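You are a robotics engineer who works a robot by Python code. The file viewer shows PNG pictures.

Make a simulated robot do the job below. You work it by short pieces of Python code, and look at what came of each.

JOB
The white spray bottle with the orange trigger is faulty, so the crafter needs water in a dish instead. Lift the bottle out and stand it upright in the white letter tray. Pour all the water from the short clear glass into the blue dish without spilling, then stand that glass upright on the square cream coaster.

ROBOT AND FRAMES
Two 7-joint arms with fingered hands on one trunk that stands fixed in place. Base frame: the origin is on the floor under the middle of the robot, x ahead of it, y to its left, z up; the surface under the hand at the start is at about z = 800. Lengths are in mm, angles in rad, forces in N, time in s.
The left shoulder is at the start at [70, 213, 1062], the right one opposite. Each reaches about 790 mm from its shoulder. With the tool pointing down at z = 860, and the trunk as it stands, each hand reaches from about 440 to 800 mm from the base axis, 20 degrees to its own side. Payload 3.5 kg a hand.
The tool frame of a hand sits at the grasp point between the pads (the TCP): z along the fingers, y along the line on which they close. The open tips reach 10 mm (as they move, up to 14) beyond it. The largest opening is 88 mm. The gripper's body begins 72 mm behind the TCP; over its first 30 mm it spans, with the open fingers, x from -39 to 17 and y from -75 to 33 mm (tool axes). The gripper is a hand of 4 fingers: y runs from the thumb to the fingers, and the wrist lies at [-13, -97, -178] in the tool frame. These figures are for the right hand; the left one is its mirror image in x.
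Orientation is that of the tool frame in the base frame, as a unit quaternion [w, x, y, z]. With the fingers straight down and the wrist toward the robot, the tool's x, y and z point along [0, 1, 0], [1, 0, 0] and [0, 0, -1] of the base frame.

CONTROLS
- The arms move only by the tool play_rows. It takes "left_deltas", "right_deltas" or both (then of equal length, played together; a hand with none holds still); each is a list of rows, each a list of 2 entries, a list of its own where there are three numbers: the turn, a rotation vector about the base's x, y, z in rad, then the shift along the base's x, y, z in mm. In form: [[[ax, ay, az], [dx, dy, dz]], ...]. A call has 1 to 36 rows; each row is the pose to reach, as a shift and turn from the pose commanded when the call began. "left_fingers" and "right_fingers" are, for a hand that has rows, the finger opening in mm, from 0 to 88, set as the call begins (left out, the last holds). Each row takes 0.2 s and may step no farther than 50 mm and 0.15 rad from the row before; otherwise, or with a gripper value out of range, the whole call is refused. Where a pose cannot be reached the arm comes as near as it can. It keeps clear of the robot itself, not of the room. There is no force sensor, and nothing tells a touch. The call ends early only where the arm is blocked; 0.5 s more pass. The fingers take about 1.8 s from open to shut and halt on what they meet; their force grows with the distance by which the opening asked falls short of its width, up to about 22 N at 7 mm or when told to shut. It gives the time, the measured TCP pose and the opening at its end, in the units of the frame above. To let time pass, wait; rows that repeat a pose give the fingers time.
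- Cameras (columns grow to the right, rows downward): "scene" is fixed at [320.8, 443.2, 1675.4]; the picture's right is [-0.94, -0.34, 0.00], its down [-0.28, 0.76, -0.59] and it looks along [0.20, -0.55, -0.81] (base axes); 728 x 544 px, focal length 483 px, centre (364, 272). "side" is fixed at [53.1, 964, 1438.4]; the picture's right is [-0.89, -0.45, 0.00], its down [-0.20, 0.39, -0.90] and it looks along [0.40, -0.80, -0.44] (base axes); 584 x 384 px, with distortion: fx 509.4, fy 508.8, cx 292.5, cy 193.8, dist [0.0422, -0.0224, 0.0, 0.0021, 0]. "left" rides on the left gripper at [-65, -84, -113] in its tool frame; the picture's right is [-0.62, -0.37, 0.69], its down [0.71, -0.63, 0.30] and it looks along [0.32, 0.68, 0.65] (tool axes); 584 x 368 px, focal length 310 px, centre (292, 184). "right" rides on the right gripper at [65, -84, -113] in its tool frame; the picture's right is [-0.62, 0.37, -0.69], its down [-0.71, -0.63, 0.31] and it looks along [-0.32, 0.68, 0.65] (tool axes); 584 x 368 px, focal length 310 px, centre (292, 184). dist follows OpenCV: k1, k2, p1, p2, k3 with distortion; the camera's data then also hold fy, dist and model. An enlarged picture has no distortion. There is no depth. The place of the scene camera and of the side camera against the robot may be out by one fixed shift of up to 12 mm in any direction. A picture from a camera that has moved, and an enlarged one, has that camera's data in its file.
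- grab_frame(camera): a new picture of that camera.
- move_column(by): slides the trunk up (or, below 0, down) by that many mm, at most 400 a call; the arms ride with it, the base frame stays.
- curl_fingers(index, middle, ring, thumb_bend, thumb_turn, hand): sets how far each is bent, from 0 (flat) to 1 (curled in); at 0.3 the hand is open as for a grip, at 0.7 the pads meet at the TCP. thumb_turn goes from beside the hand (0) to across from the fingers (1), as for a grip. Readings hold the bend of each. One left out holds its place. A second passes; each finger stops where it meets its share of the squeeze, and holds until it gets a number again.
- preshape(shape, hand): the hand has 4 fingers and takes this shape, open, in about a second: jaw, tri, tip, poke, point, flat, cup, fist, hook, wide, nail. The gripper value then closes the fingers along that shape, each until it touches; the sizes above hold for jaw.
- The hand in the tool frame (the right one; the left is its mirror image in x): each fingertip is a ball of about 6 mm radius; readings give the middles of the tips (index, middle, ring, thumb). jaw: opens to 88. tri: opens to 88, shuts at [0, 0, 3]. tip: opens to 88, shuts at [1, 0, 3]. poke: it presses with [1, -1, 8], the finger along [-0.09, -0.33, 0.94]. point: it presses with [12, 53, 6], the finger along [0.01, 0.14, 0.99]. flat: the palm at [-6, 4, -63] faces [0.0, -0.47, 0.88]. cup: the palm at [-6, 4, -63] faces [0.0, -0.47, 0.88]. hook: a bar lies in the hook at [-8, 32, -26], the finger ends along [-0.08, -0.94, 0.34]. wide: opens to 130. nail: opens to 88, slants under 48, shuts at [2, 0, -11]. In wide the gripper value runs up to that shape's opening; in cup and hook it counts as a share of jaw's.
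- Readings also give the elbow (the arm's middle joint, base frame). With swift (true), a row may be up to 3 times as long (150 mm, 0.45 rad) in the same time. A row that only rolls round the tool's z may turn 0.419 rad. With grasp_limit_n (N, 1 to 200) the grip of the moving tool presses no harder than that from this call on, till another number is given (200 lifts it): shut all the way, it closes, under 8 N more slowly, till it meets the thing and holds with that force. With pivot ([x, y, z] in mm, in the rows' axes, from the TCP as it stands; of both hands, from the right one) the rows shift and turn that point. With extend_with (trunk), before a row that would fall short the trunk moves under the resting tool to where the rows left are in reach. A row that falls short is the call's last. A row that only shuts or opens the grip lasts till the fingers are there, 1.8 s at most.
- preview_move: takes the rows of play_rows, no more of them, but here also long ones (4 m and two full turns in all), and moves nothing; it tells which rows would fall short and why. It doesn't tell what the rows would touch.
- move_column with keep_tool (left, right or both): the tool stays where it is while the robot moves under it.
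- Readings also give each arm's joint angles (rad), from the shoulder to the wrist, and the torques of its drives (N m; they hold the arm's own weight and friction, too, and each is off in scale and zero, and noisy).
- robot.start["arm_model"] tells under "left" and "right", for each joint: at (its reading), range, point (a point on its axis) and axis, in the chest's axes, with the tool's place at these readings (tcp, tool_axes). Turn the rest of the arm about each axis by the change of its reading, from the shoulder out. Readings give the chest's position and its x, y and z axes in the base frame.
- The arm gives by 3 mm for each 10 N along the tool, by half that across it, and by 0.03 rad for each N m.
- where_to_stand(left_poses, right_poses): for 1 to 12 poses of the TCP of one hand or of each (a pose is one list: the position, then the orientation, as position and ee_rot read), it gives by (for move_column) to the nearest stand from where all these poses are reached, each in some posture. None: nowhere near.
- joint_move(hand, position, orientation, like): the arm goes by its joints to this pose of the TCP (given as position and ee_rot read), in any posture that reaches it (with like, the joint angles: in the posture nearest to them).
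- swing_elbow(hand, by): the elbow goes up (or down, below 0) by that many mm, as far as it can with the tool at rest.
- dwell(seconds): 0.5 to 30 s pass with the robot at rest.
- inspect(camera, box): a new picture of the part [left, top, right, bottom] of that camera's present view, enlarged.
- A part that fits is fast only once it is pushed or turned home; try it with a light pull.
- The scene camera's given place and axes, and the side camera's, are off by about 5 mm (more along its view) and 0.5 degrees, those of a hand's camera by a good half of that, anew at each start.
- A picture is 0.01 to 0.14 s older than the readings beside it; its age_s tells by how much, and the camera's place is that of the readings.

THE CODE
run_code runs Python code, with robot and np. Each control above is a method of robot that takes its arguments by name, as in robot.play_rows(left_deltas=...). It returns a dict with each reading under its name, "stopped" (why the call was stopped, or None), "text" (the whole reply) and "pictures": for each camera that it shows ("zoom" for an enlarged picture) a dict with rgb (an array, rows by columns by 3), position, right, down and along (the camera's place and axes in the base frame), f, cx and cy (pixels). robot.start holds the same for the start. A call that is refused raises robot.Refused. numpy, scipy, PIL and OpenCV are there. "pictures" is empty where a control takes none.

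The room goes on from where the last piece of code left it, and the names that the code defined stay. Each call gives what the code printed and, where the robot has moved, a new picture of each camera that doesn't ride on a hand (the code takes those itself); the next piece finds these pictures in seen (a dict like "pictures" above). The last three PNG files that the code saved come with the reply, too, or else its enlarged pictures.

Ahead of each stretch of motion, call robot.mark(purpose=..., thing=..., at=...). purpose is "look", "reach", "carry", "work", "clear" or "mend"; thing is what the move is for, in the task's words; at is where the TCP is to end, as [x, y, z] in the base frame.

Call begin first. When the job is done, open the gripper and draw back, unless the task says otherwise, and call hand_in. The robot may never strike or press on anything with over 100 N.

Request:
begin()

```text
The code runs in /workdir/runs/start0.
time_s: 0.0
left_position: [487.1, 158.8, 1132.5]
left_ee_rot: [0.0, 0.707, 0.707, 0.0]
left_grip_width: 87.6
left_shape: jaw
left_bend: [0.3, 0.3, 0.3, 0.3, 0.97]
left_fingertips: [[-4.3, 49.4, 1.7], [9.0, 49.8, 3.0], [22.8, 49.7, 0.1], [0.0, -50.3, 0.9]]
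left_joint angles: [2.841, 0.447, 0.894, 1.733, 1.11, -0.489, -0.363]
left_joint torques: [8.39, -1.7, 3.02, -3.85, -0.36, 0.33, 0.04]
left_elbow: [168.1, 320.6, 1318.9]
right_position: [485.8, -281.0, 1133.5]
right_ee_rot: [-0.001, 0.707, 0.707, -0.001]
right_grip_width: 87.8
right_shape: jaw
right_bend: [0.3, 0.3, 0.3, 0.3, 0.97]
right_fingertips: [[4.8, 48.9, 1.7], [-9.2, 50.4, 2.8], [-22.8, 50.2, -0.2], [0.4, -50.0, 1.1]]
right_joint angles: [2.965, 0.651, 0.635, 1.709, 1.073, -0.51, -0.66]
right_joint torques: [7.5, -4.62, 4.04, -4.33, -0.54, 0.31, 0.0]
right_elbow: [136.0, -378.0, 1298.1]
trunk travel left (down, up): [-625.0, 215.0]
chest position: [1.7, -0.3, 1062.4]
chest axes: [[1.0, -0.0002, -0.0024], [0.0002, 1.0, 0.0004], [0.0024, -0.0004, 1.0]]
at 0 s; pictures: scene, side
```

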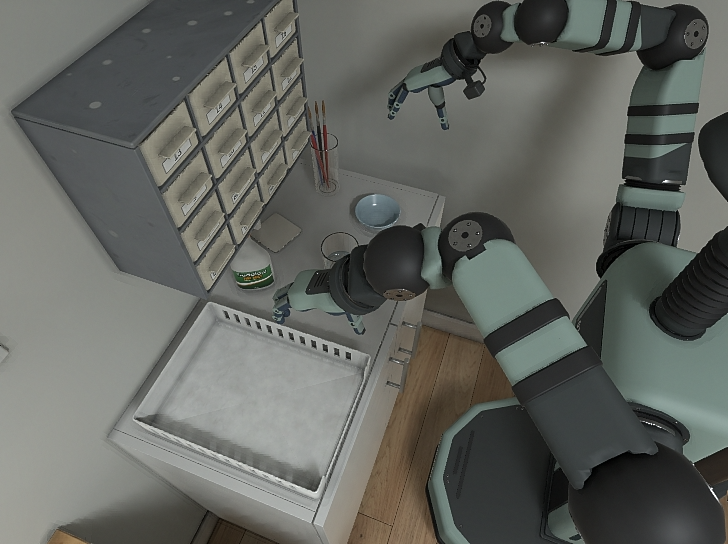

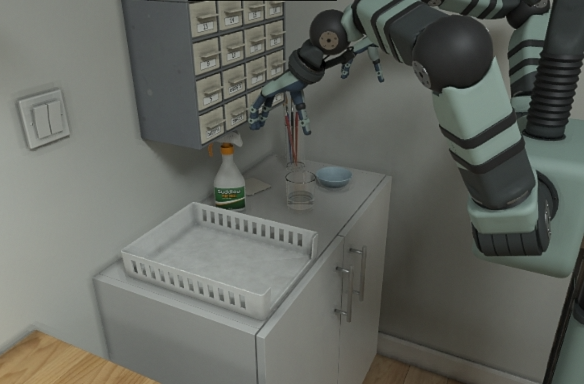

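```python
from PIL import Image
print(robot.start.keys())
print(robot.start['text'])
print(robot.start['arm_model'])
for k,p in robot.start['pictures'].items():
    print(k,{a:b for a,b in p.items() if a!='rgb'})
P={}
def save(p,name,s=1):
    im=Image.fromarray(p['rgb'])
    if s!=1: im=im.resize((int(im.width*s),int(im.height*s)),Image.LANCZOS)
    im.save(name+'.png'); P[name]=p
r=robot.inspect(camera='side',box=[190,90,370,230]); save(r['pictures']['zoom'],'side_z')
print({a:b for a,b in r['pictures']['zoom'].items() if a!='rgb'}, r['pictures']['zoom']['rgb'].shape)
r=robot.grab_frame(camera='left'); save(r['pictures']['left'],'l0',2)
r=robot.grab_frame(camera='right'); save(r['pictures']['right'],'r0',2)
```

```text
dict_keys(['stopped', 'text', 'time_s', 'left_position', 'left_ee_rot', 'left_grip_width', 'left_shape', 'left_bend', 'left_fingertips', 'left_joint angles', 'left_joint torques', 'left_elbow', 'right_position', 'right_ee_rot', 'right_grip_width', 'right_shape', 'right_bend', 'right_fingertips', 'right_joint angles', 'right_joint torques', 'right_elbow', 'trunk travel left (down, up)', 'chest position', 'chest axes', 'pictures', 'arm_model'])
time_s: 0.0
left_position: [487.1, 158.8, 1132.5]
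left_ee_rot: [0.0, 0.707, 0.707, 0.0]
left_grip_width: 87.6
left_shape: jaw
left_bend: [0.3, 0.3, 0.3, 0.3, 0.97]
left_fingertips: [[-4.3, 49.4, 1.7], [9.0, 49.8, 3.0], [22.8, 49.7, 0.1], [0.0, -50.3, 0.9]]
left_joint angles: [2.841, 0.447, 0.894, 1.733, 1.11, -0.489, -0.363]
left_joint torques: [8.39, -1.7, 3.02, -3.85, -0.36, 0.33, 0.04]
left_elbow: [168.1, 320.6, 1318.9]
right_position: [485.8, -281.0, 1133.5]
right_ee_rot: [-0.001, 0.707, 0.707, -0.001]
right_grip_width: 87.8
right_shape: jaw
right_bend: [0.3, 0.3, 0.3, 0.3, 0.97]
right_fingertips: [[4.8, 48.9, 1.7], [-9.2, 50.4, 2.8], [-22.8, 50.2, -0.2], [0.4, -50.0, 1.1]]
right_joint angles: [2.965, 0.651, 0.635, 1.709, 1.073, -0.51, -0.66]
right_joint torques: [7.5, -4.62, 4.04, -4.33, -0.54, 0.31, 0.0]
right_elbow: [136.0, -378.0, 1298.1]
trunk travel left (down, up): [-625.0, 215.0]
chest position: [1.7, -0.3, 1062.4]
chest axes: [[1.0, -0.0002, -0.0024], [0.0002, 1.0, 0.0004], [0.0024, -0.0004, 1.0]]
{'left': {'at': [2.84209, 0.4468, 0.89326, 1.73311, 1.10933, -0.48852, -0.36233], 'range': [[-1.15192, 2.96706], [-0.40143, 2.56563], [-2.56563, 2.56563], [0.03491, 2.51327], [-1.46608, 1.46608], [-2.00713, 2.00713], [-3.00197, 3.00197]], 'point': [[67.5, 145.9, 0.3], [67.5, 213.4, 0.2], [90.9, 251.6, 76.5], [165.6, 320.7, 258.6], [319.6, 160.6, 283.3], [383.5, 172.6, 251.7], [416.7, 172.6, 207.9]], 'axis': [[0.0, -1.0, 0.0004], [-0.9562, 0.0001, 0.2928], [-0.264, -0.4325, -0.8621], [0.6657, 0.5651, -0.4873], [0.3734, 0.3132, 0.8732], [0.282, -0.9351, 0.2148], [-0.6051, 0.0004, 0.7961]], 'slides': [False, False, False, False, False, False, False], 'tcp': [481.1, 159.9, 74.3], 'tool_axes': [[0.0001, 1.0, -0.0004], [1.0, -0.0001, 0.0041], [0.0041, -0.0004, -1.0]]}, 'right': {'at': [2.96531, 0.65136, 0.6353, 1.70938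, 1.07268, -0.50929, -0.65991], 'range': [[-1.15192, 2.96706], [-0.40143, 2.56563], [-2.56563, 2.56563], [0.03491, 2.51327], [-1.46608, 1.46608], [-2.00713, 2.00713], [-3.00197, 3.00197]], 'point': [[67.5, -144.9, 0.4], [67.5, -212.4, 0.4], [79.7, -266.1, 69.8], [132.8, -377.6, 237.8], [323.6, -270.9, 284.3], [384.0, -292.5, 250.9], [417.2, -292.6, 207.1]], 'axis': [[0.0, -1.0, 0.0004], [0.9849, -0.0001, -0.1731], [0.1376, -0.606, 0.7835], [-0.5, 0.6403, 0.583], [-0.2543, 0.535, -0.8057], [-0.4884, -0.7901, -0.3705], [0.6047, -0.0004, -0.7964]], 'slides': [False, False, False, False, False, False, False], 'tcp': [481.5, -280.0, 73.4], 'tool_axes': [[0.0001, 1.0, -0.0004], [1.0, -0.0001, 0.0037], [0.0037, -0.0004, -1.0]]}}
scene {'position': array([ 320.8,  443.2, 1675.4]), 'right': array([-0.9387, -0.3448,  0.    ]), 'down': array([-0.2796,  0.7612, -0.5852]), 'along': array([ 0.2018, -0.5493, -0.8109]), 'f': 483.1, 'cx': 364.0, 'cy': 272.0, 'age_s': 0.033}
right {'position': array([ 403.5, -215.7, 1246.8]), 'right': array([ 0.3693, -0.6203,  0.6919]), 'down': array([-0.6303, -0.7143, -0.304 ]), 'along': array([ 0.6828, -0.3239, -0.6549]), 'f': 310.3, 'cx': 292.0, 'cy': 184.0, 'age_s': 0.047}
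left {'position': array([ 404.4,   93.3, 1248.1]), 'right': array([-0.3683, -0.6198, -0.693 ]), 'down': array([-0.6303,  0.7144, -0.304 ]), 'along': array([ 0.6834,  0.3249, -0.6537]), 'f': 310.3, 'cx': 292.0, 'cy': 184.0, 'age_s': 0.044}
side {'position': array([  53.1,  964. , 1438.4]), 'right': array([-0.8939, -0.4483,  0.    ]), 'down': array([-0.1969,  0.3926, -0.8984]), 'along': array([ 0.4027, -0.8031, -0.4392]), 'f': 509.4, 'cx': 292.5, 'cy': 193.8, 'fy': 508.8, 'dist': array([ 0.0422, -0.0224,  0.    ,  0.0021,  0.    ]), 'model': 'radial', 'age_s': 0.04}
{'position': array([  53.1,  964. , 1438.4]), 'right': array([-0.8939, -0.4483,  0.    ]), 'down': array([-0.1969,  0.3926, -0.8984]), 'along': array([ 0.4027, -0.8031, -0.4392]), 'f': 1401.4, 'cx': 326.5, 'cy': 285.2, 'age_s': 0.04} (385, 584, 3)
at 0 s; pictures: side_z.png, l0.png, r0.png
```

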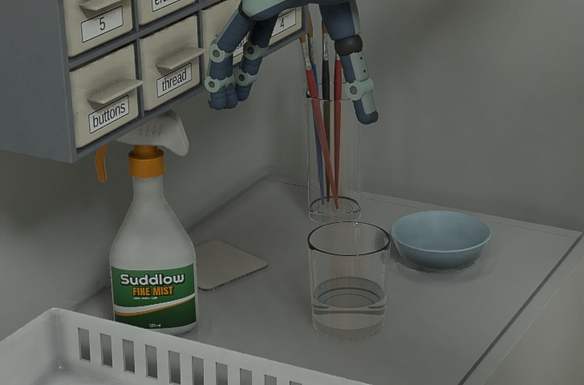

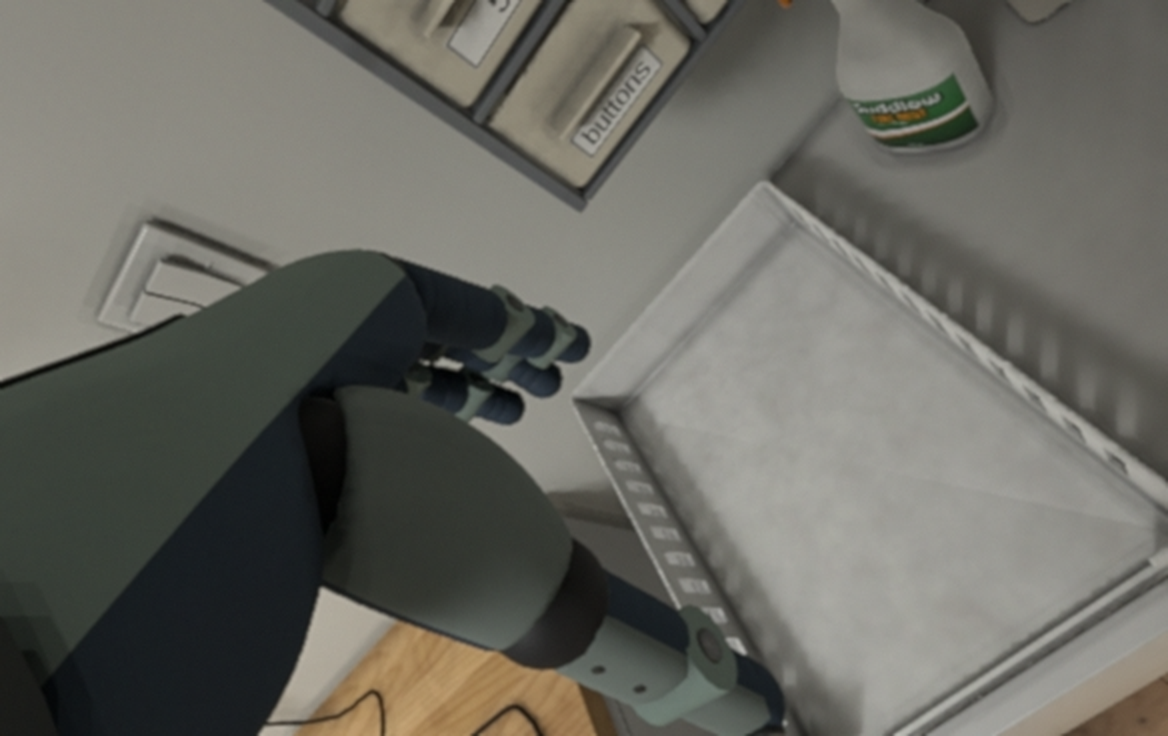

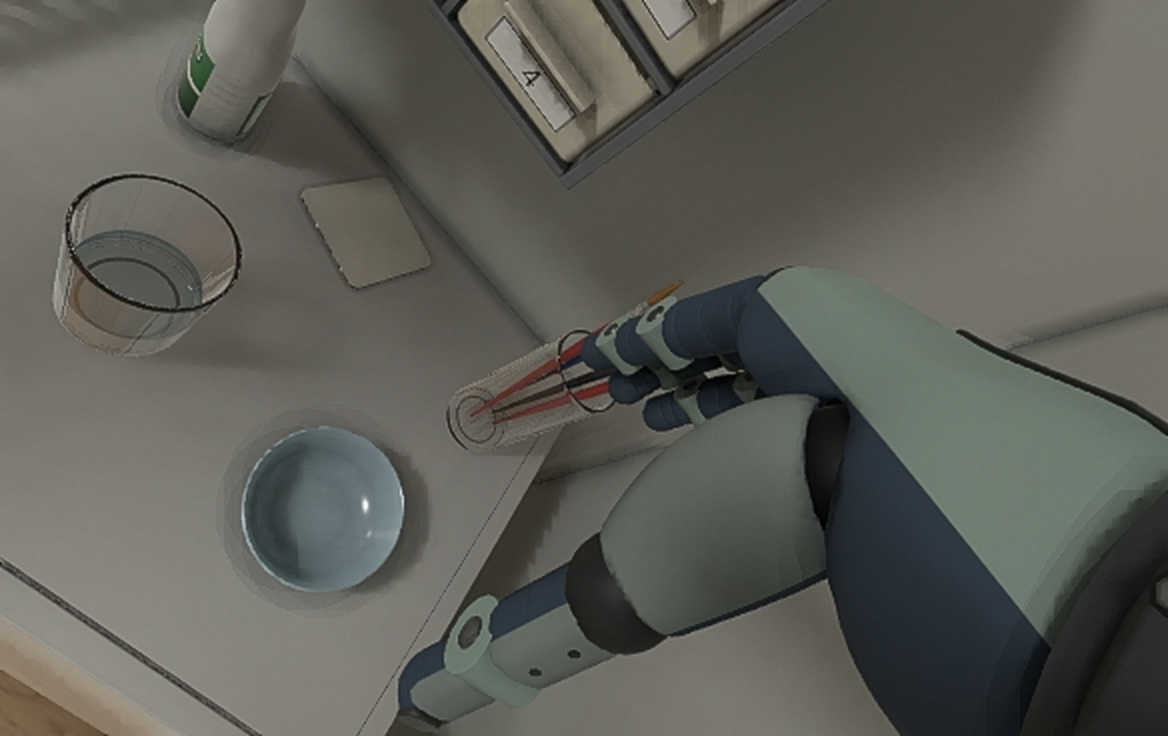

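```python
import cv2
from scipy.spatial.transform import Rotation as Rot
from scipy.optimize import least_squares
np.set_printoptions(precision=3,suppress=True,linewidth=160)
for k,p in robot.start['pictures'].items(): P[k+'_0']=p
def zoom(cam,box,name,s=2):
    r=robot.inspect(camera=cam,box=box); p=r['pictures']['zoom']; save(p,name,s); print(name,p['rgb'].shape,p['f'],p['cx'],p['cy']); return p
def ray(p,u,v):
    if 'dist' in p:
        K=np.array([[p['f'],0,p['cx']],[0,p['fy'],p['cy']],[0,0,1]])
        x,y=cv2.undistortPoints(np.array([[[u,v]]],float),K,np.array(p['dist']))[0,0]
    else:
        x=(u-p['cx'])/p['f'];y=(v-p['cy'])/p['f']
    d=np.array(p['along'])+x*np.array(p['right'])+y*np.array(p['down'])
    return np.array(p['position'],float),d/np.linalg.norm(d)
def proj(p,X):
    X=np.atleast_2d(np.array(X,float))-p['position']
    c=np.c_[X@p['right'],X@p['down'],X@p['along']]
    if 'dist' in p:
        K=np.array([[p['f'],0,p['cx']],[0,p['fy'],p['cy']],[0,0,1]])
        return cv2.projectPoints(c,np.zeros(3),np.zeros(3),K,np.array(p['dist']))[0][:,0]
    return np.c_[p['cx']+p['f']*c[:,0]/c[:,2],p['cy']+p['f']*c[:,1]/c[:,2]]
def onz(p,u,v,z):
    o,d=ray(p,u,v); return o+d*(z-o[2])/d[2]
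def tri(*obs):
    A=np.zeros((3,3));b=np.zeros(3);rs=[]
    for p,u,v in obs:
        o,d=ray(p,u,v);M=np.eye(3)-np.outer(d,d);A+=M;b+=M@o;rs.append((o,M))
    X=np.linalg.solve(A,b)
    return X,[round(float(np.linalg.norm(M@(X-o))),1) for o,M in rs]
zoom('side',[190,120,290,220],'s_bot')
zoom('scene',[195,190,325,310],'c_bot')
zoom('scene',[290,160,420,290],'c_glass')
```

```text
s_bot (385, 584, 3) 1961.0 493.9 284.1
c_bot (544, 728, 3) 2190.3 835.5 371.7
c_glass (544, 728, 3) 2021.8 401.7 468.7
at 0 s; pictures: s_bot.png, c_bot.png, c_glass.png
```

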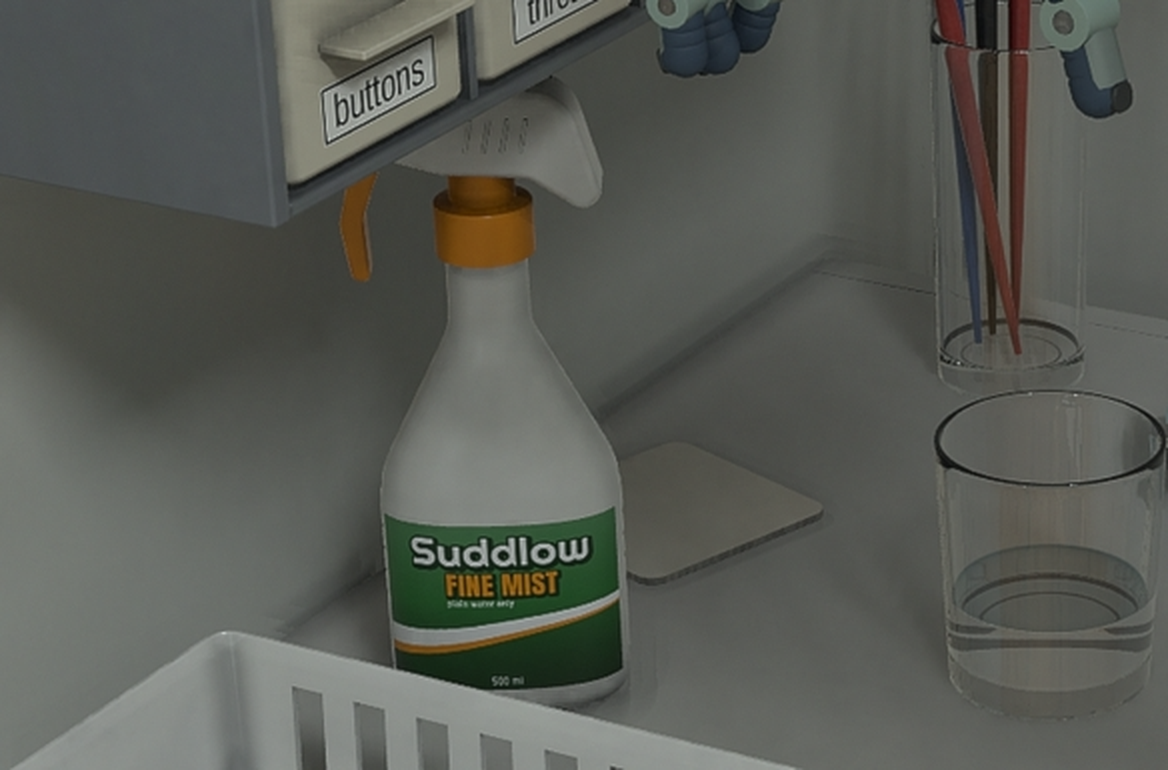

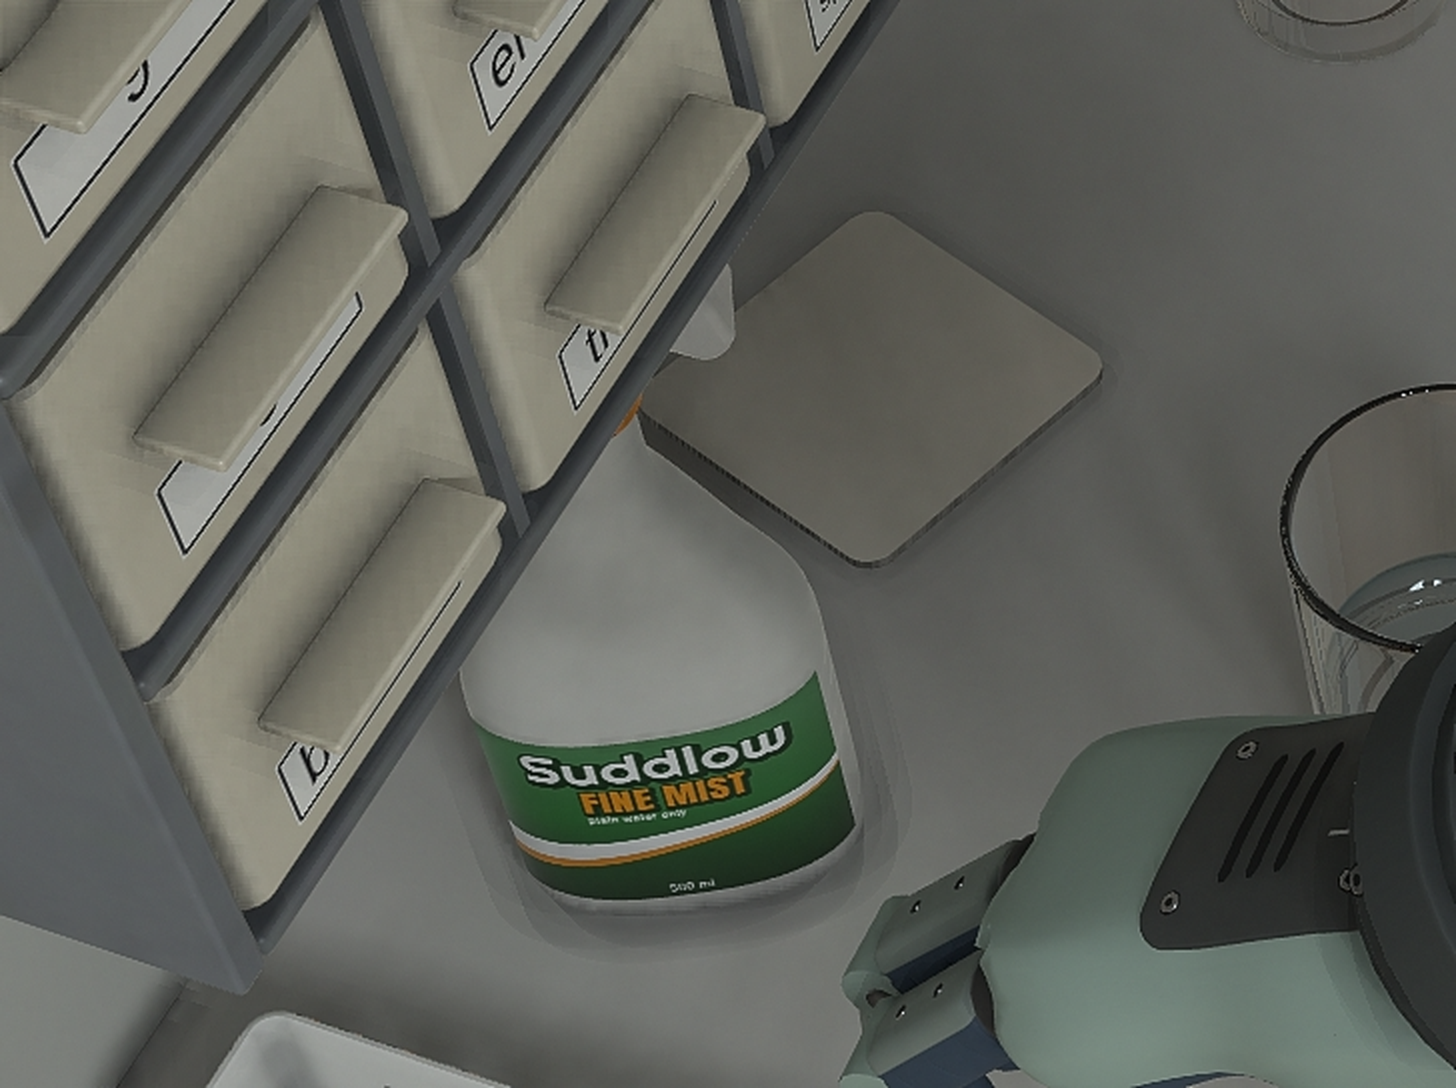

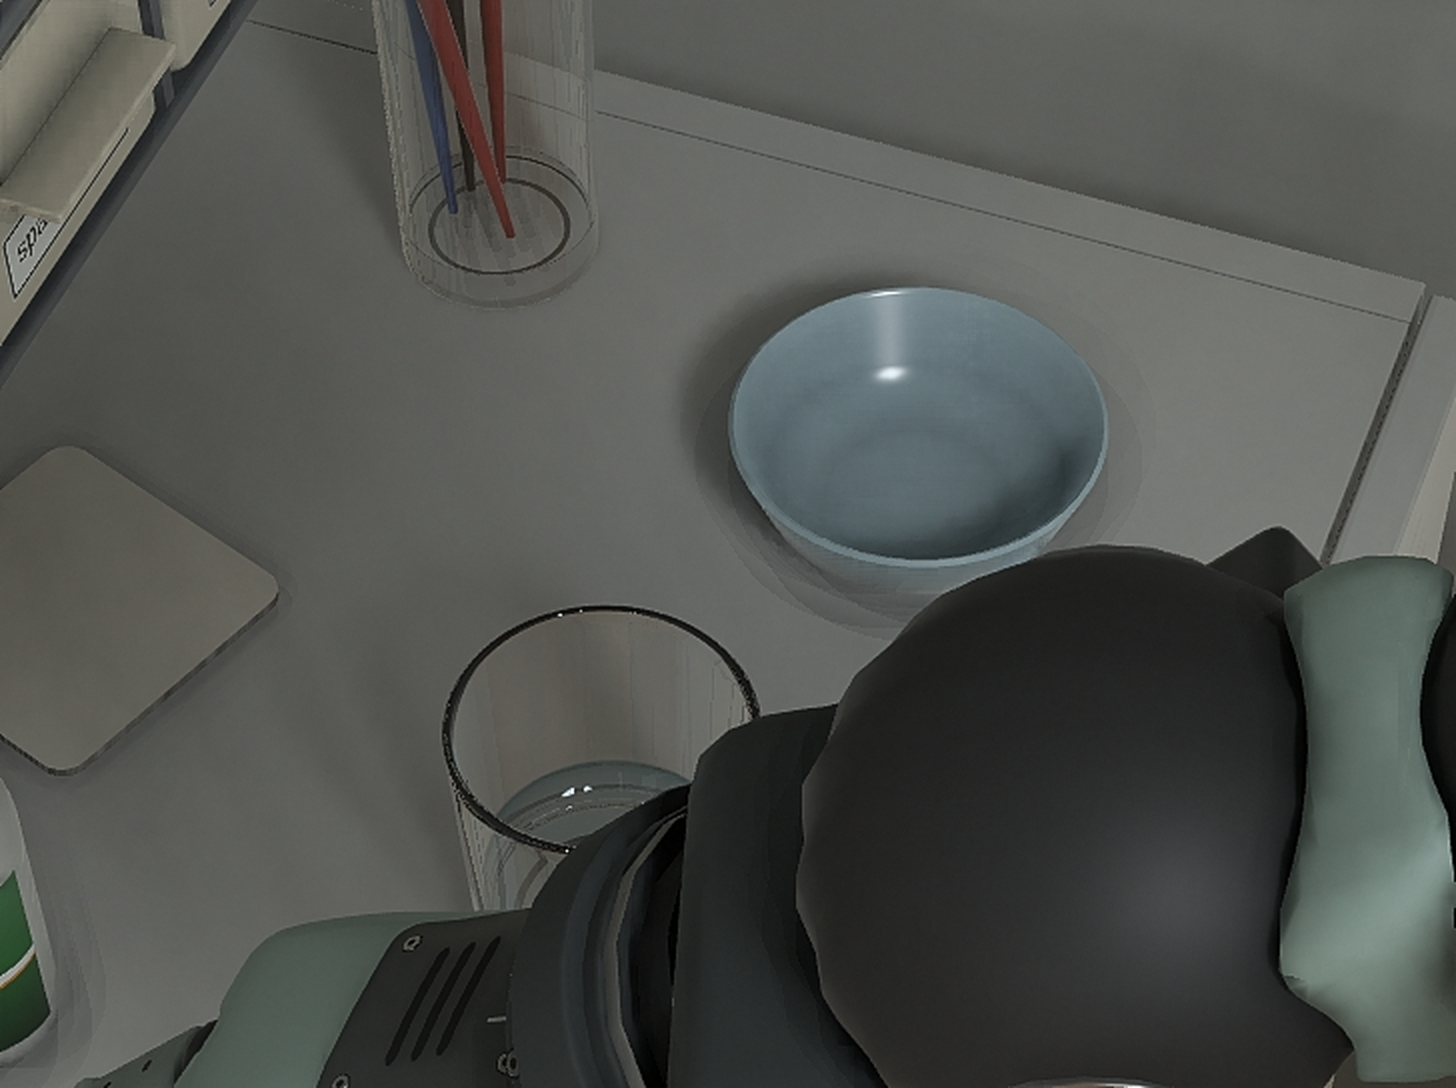

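```python
zoom('right',[0,0,250,200],'r_a')
zoom('left',[360,0,584,140],'l_a')
zoom('side',[270,130,400,220],'s_glass')
```

```text
r_a (368, 584, 3) 570.9 537.3 338.6
l_a (368, 584, 3) 809.0 -177.3 479.7
s_glass (385, 584, 3) 2177.9 110.8 273.0
at 0 s; pictures: r_a.png, l_a.png, s_glass.png
```

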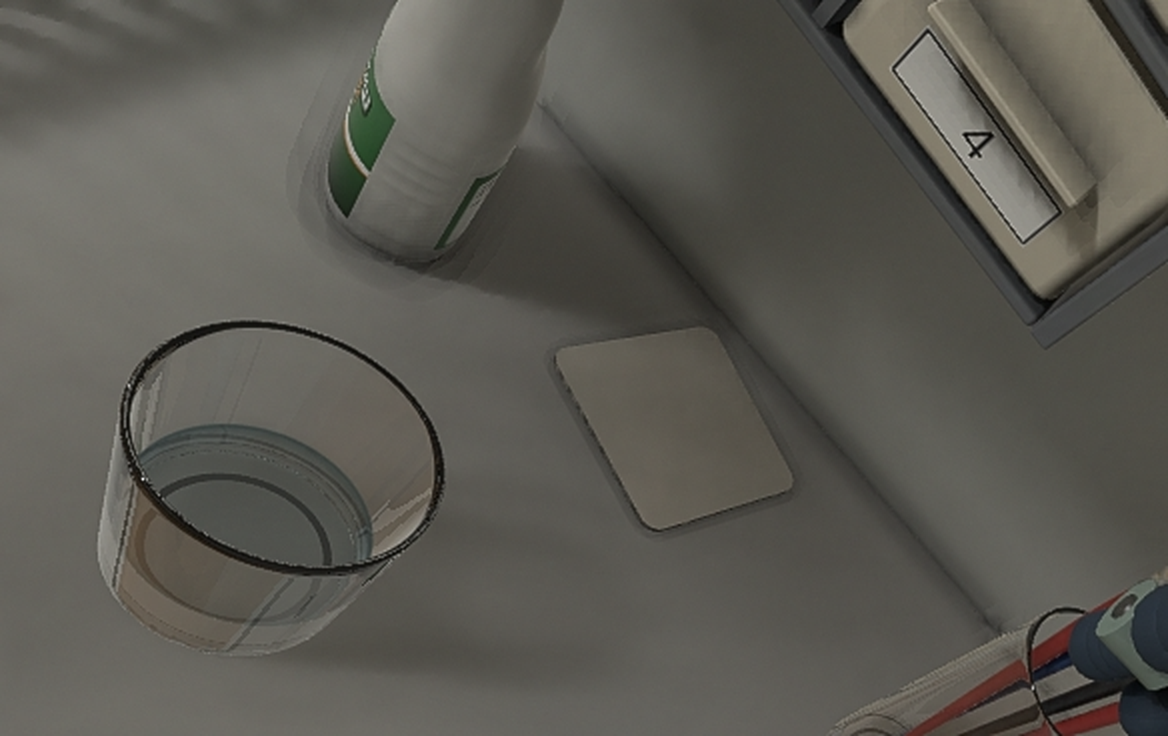

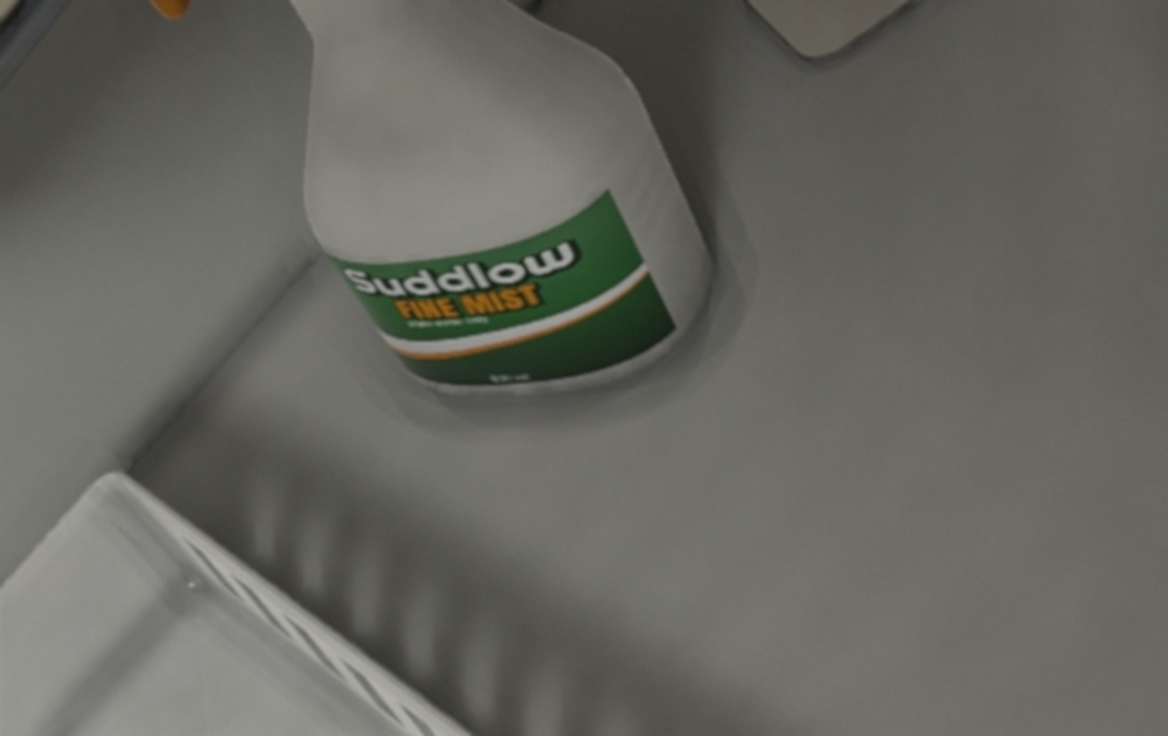

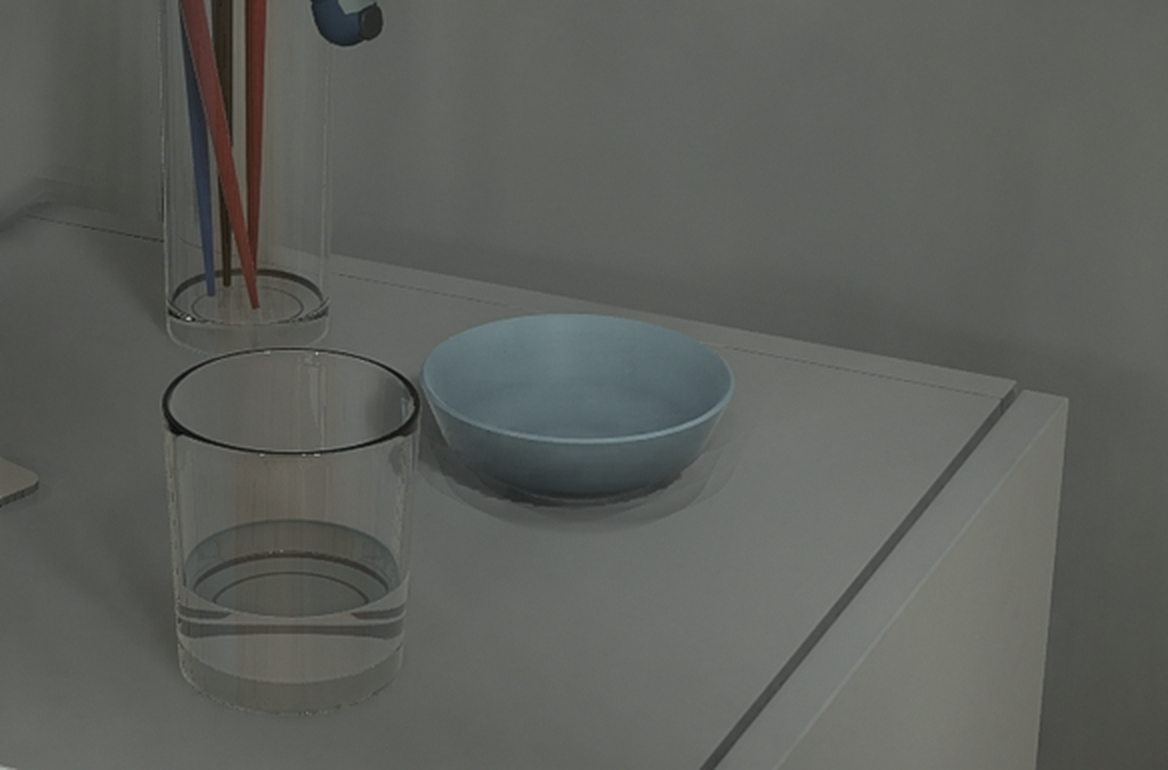

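```python
zoom('right',[90,150,320,310],'r_b')
zoom('side',[90,180,350,350],'s_tray')
zoom('scene',[100,270,400,530],'c_tray')
```

```text
r_b (368, 584, 3) 713.7 492.1 78.2
s_tray (385, 584, 3) 1147.8 454.4 32.5
c_tray (544, 728, 3) 1010.9 602.5 4.2
at 0 s; pictures: r_b.png, s_tray.png, c_tray.png
```

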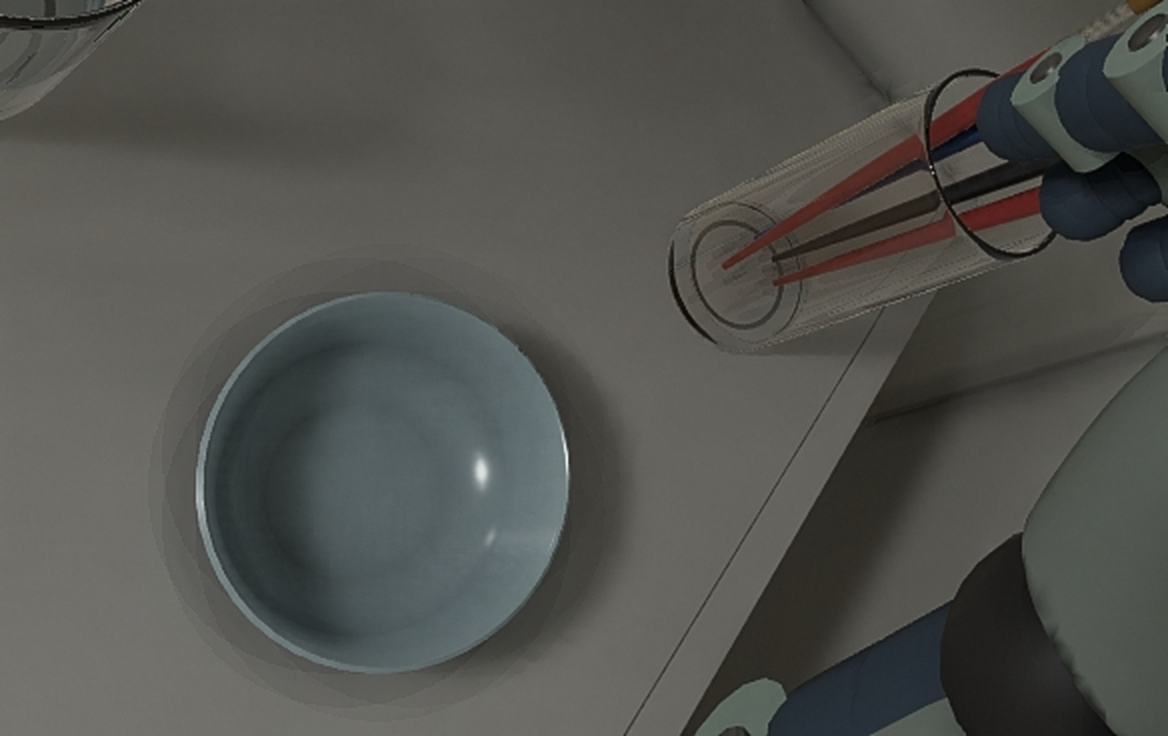

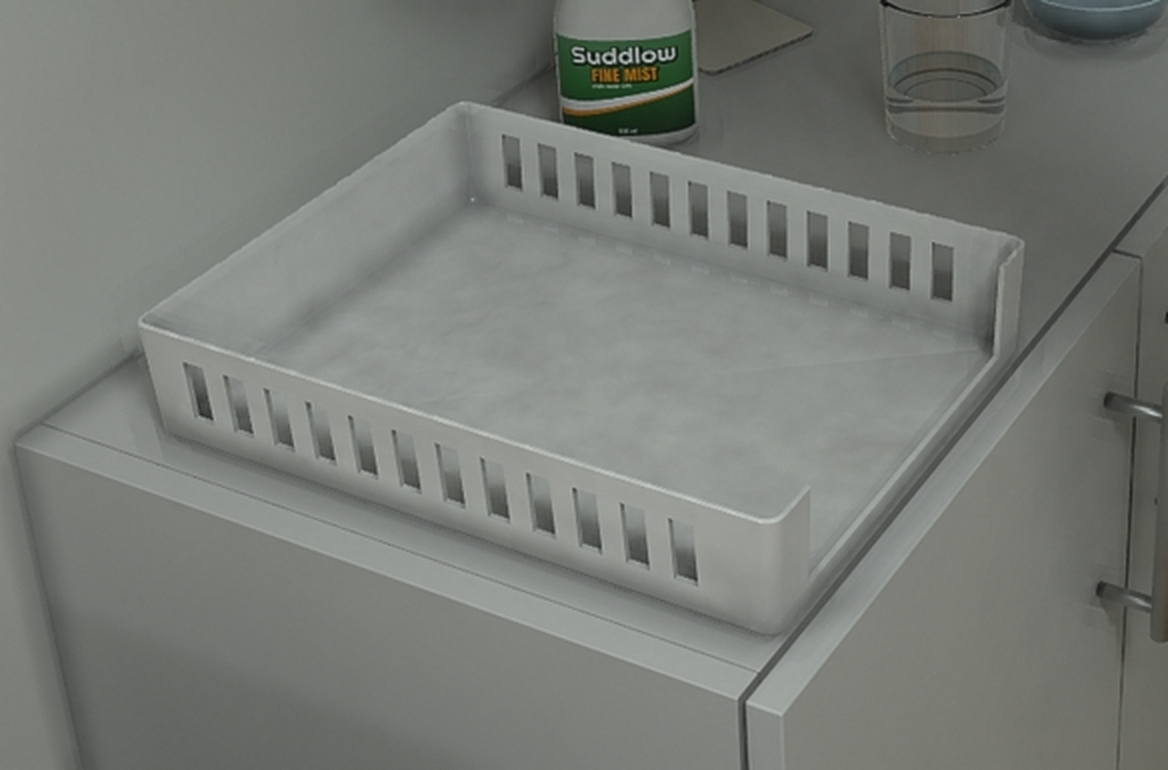

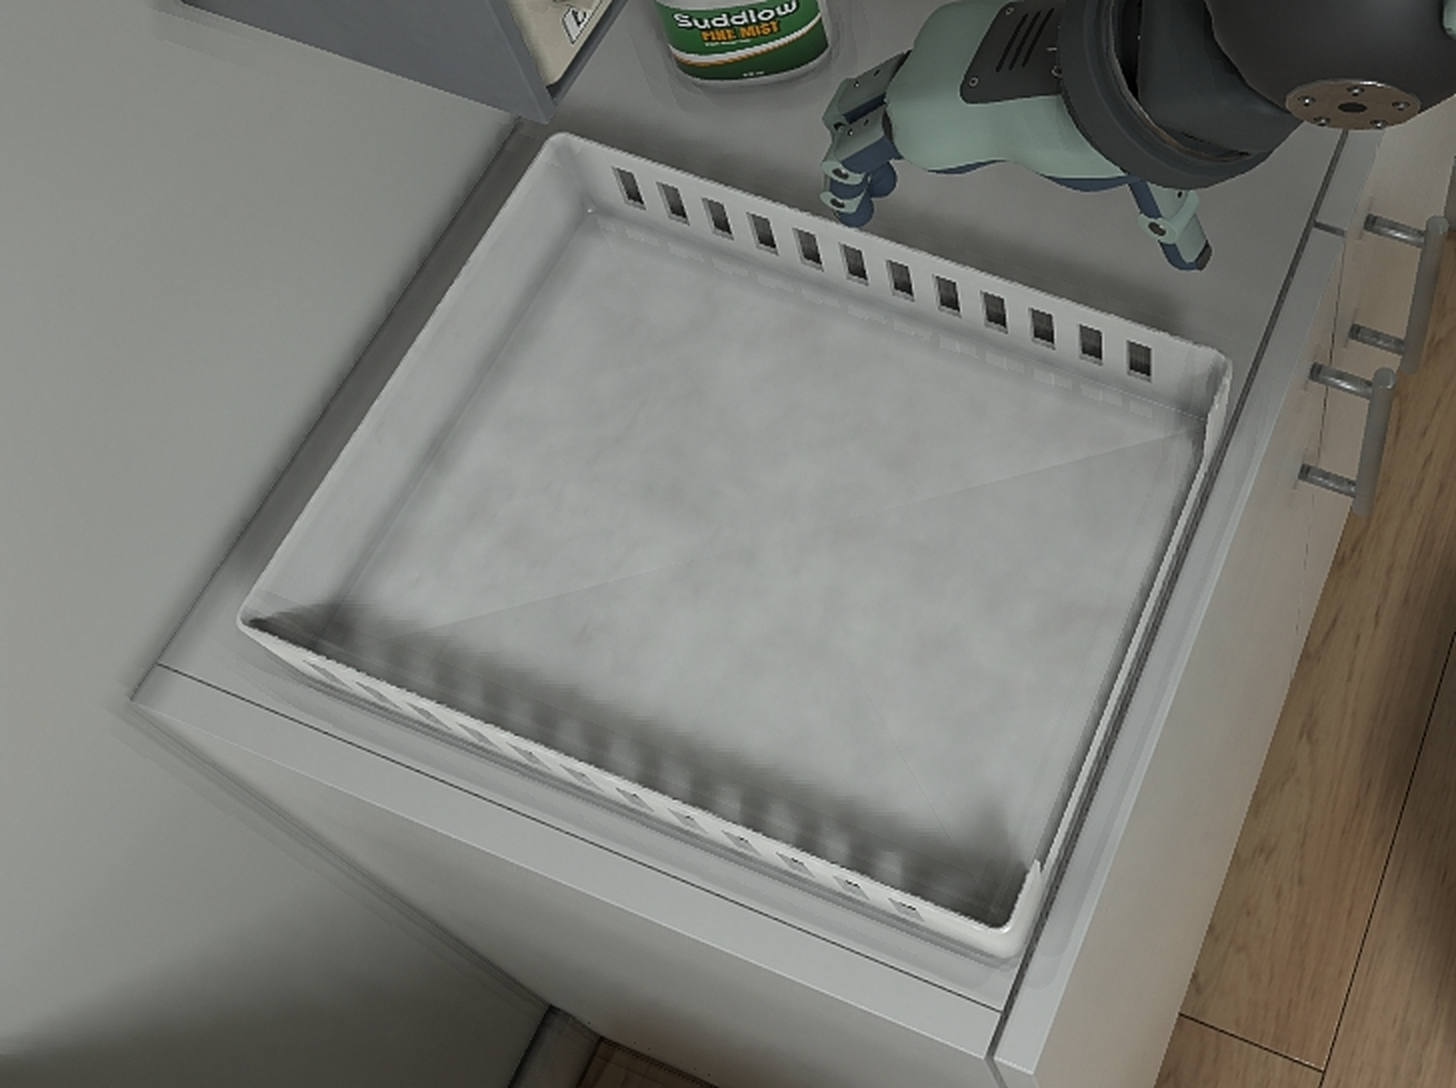

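```python
def O(n,u,v,s=2): return (P[n],(u+0.5)/s-0.5,(v+0.5)/s-0.5)
pts={
'co_near':[('c_bot',866,563),('r_a',556,352),('s_bot',650,580),('l_a',815,55)],
'co_right':[('c_bot',1101,368),('r_a',655,530),('s_bot',823,509)],
'co_far':[('c_bot',872,212),('r_a',792,487),('s_bot',680,442)],
'cab_ll':[('c_bot',247,993),('s_bot',275,226),('l0',582,210)],
'label_tr':[('c_bot',817,672),('s_bot',615,507),('l_a',609,189),('r_a',395,120)],
'label_br':[('c_bot',854,829),('s_bot',622,667),('l_a',676,328),('r_a',347,218)],
'ctr_corner':[('c_glass',1425,284),('s_glass',1016,381)],
'tray_far':[('c_tray',557,133),('s_tray',461,102),('l_a',113,473)],
'tray_farL':[('c_tray',238,622),('s_tray',140,322),('l0',574,400)],
'tray_nearR':[('c_tray',1229,360),('s_tray',1022,241)],
'tray_nearL':[('c_tray',1008,931),('s_tray',770,521)],
'redtip':[('c_glass',511,237),('s_glass',255,308),('r_b',723,267)],
'ctr_cornerL':[('c_tray',984,1058),('s_tray',738,699)],
'ctr_backL':[('c_tray',131,698),('s_tray',17,443)],
'trig':[('s_bot',360,280),('l_a',172,17)],
'tray_floorfar':[('c_tray',591,211),('s_tray',472,200),('l_a',192,585)],
}
for k,v in pts.items():
    print(k,*tri(*[O(*o) for o in v]))
```

```text
co_near [ 748.504 -136.075  803.774] [5.2, 3.1, 5.0, 5.8]
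co_right [ 720.484 -216.147  801.713] [4.1, 3.8, 4.5]
co_far [ 799.602 -243.7    802.689] [4.0, 2.2, 4.1]
cab_ll [ 687.407  145.577 1049.314] [5.1, 3.6, 6.6]
label_tr [711.596 -57.492 873.945] [5.2, 4.6, 5.1, 3.7]
label_br [712.034 -57.075 812.059] [5.8, 4.7, 5.2, 3.8]
ctr_corner [ 442.694 -440.665  804.645] [3.6, 3.6]
tray_far [788.407  61.087 861.044] [4.7, 3.7, 4.6]
tray_farL [786.887 312.673 860.901] [4.1, 4.6, 3.8]
tray_nearR [444.284  67.57  864.698] [3.3, 3.3]
tray_nearL [443.885 315.38  863.859] [2.1, 2.1]
redtip [ 705.589 -356.723  814.97 ] [3.5, 3.4, 1.7]
ctr_cornerL [442.991 349.793 798.666] [3.7, 3.7]
ctr_backL [842.646 348.307 797.211] [4.4, 4.4]
trig [787.194 -28.199 954.49 ] [4.0, 4.0]
tray_floorfar [781.49   68.929 804.464] [4.8, 4.1, 5.0]
at 0 s; pictures: none, as the robot has not moved
```

```python
camof={'c_bot':'scene','c_glass':'scene','c_tray':'scene','s_bot':'side','s_glass':'side','s_tray':'side','side_z':'side','l_a':'left','l0':'left','r_a':'right','r_b':'right','r0':'right','scene_0':'scene','side_0':'side'}
cams=['scene','side','left','right']
CORR={c:np.zeros(6) for c in cams}
def corr(p,c):
    # c: shift in camera axes (mm), rotation in camera axes
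    Rc=np.c_[p['right'],p['down'],p['along']]
    R2=Rc@Rot.from_rotvec(c[3:]).as_matrix()
    q=dict(p); q['position']=p['position']+Rc@c[:3]; q['right'],q['down'],q['along']=R2.T
    return q
def C(n): return corr(P[n],CORR[camof[n]])
def OC(n,u,v,s=2): return (C(n),(u+0.5)/s-0.5,(v+0.5)/s-0.5)
def BA(pts,known={},verbose=True):
    names=list(pts)
    X0=np.array([tri(*[O(*o) for o in pts[k]])[0] if k not in known else known[k][0] for k in names])
    def res(x):
        cc={c:x[6*i:6*i+6] for i,c in enumerate(cams)}; sh=x[24:27]; X=x[27:].reshape(-1,3)
        r=[]
        for k,Xk in zip(names,X):
            for o in pts[k]:
                p,u,v=O(*o); q=corr(p,cc[camof[o[0]]])
                e=(proj(q,Xk)[0]-[u,v])*np.linalg.norm(Xk-q['position'])/q['f']
                r+=list(e/0.8)
            if k in known: r+=list((Xk-known[k][0])/known[k][1])
        for c in cams:
            if c in('scene','side'):
                p=P[c+'_0'];Rc=np.c_[p['right'],p['down'],p['along']]
                r+=list((cc[c][:3]-Rc.T@sh)/np.array([3,3,5]))+list(cc[c][3:]/0.006)
            else: r+=list(cc[c][:3]/np.array([1.7,1.7,3]))+list(cc[c][3:]/0.004)
        r+=list(sh/6)
        return np.array(r)
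    s=least_squares(res,np.r_[np.zeros(27),X0.ravel()],loss='soft_l1',x_scale=np.r_[np.tile([1,1,1,.001,.001,.001],4),np.ones(3+X0.size)])
    for i,c in enumerate(cams): CORR[c]=s.x[6*i:6*i+6]; print(c,CORR[c][:3],np.degrees(CORR[c][3:]))
    print('shift',s.x[24:27],'cost',s.cost)
    out={}
    for k,Xk in zip(names,s.x[27:].reshape(-1,3)):
        out[k]=Xk
        if verbose: print(k,Xk,tri(*[OC(*o) for o in pts[k]])[1] if len(pts[k])>1 else '')
    return out
W=BA(pts)
zoom('scene',[370,40,500,140],'c_rh'); camof['c_rh']='scene'
zoom('side',[235,40,395,145],'s_h'); camof['s_h']='side'
def tips(r,h):
    R=Rot.from_quat(np.roll(r[h+'_ee_rot'],-1)).as_matrix()
    return np.array(r[h+'_position'])+np.array(r[h+'_fingertips'])@R.T
from PIL import ImageDraw
def overlay(n,Xs,out=None,s=2,col=(255,0,0),rad=2,q=None,img=None):
    q=q or C(n)
    im=img or Image.fromarray(q['rgb']).resize((int(q['rgb'].shape[1]*s),int(q['rgb'].shape[0]*s)),Image.LANCZOS)
    d=ImageDraw.Draw(im)
    for u,v in (proj(q,Xs)+0.5)*s-0.5: d.ellipse([u-rad,v-rad,u+rad,v+rad],fill=col)
    im.save((out or n+'_ov')+'.png'); return im
T=np.r_[tips(robot.start,'left'),tips(robot.start,'right')]
overlay('c_rh',T);overlay('s_h',T);overlay('c_tray',T)
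```

```text
scene [ -4.798 -10.164   1.713] [-0.056  0.418 -0.122]
side [-2.72  -8.153  5.083] [-0.038  0.014  0.297]
left [0.313 0.715 2.347] [ 0.04  -0.073  0.099]
right [ 0.363  0.084 -1.555] [ 0.127  0.132 -0.487]
shift [ 6.269 -5.857  4.561] cost 12.583067630560747
co_near [ 745.961 -136.199  810.607] [0.4, 0.3, 0.6, 0.2]
co_right [ 718.655 -217.647  809.623] [0.8, 0.7, 0.3]
co_far [ 796.941 -244.496  810.843] [0.6, 0.9, 0.4]
cab_ll [ 686.175  143.143 1055.269] [0.8, 0.2, 1.0]
label_tr [709.462 -58.224 880.01 ] [0.2, 0.1, 0.2, 0.1]
label_br [709.964 -58.036 818.614] [0.5, 0.3, 0.1, 0.3]
ctr_corner [ 445.39  -450.178  806.9  ] [0.1, 0.1]
tray_far [784.87   60.351 870.019] [0.3, 0.5, 0.5]
tray_farL [785.034 308.324 868.9  ] [0.4, 0.3, 0.7]
tray_nearR [447.985  60.122 868.577] [0.4, 0.4]
tray_nearL [448.005 308.122 868.247] [0.8, 0.8]
redtip [ 703.885 -356.88   823.087] [0.4, 0.3, 0.6]
ctr_cornerL [447.174 342.744 803.153] [0.4, 0.4]
ctr_backL [844.754 341.274 803.585] [0.4, 0.4]
trig [782.36  -24.2   961.967] [0.1, 0.1]
tray_floorfar [777.95   68.285 814.386] [0.7, 0.4, 0.5]
c_rh (544, 728, 3) 2628.3 -22.2 1262.1
s_h (385, 584, 3) 1863.5 210.3 562.0
at 0 s; pictures: c_rh_ov.png, s_h_ov.png, c_tray_ov.png
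```

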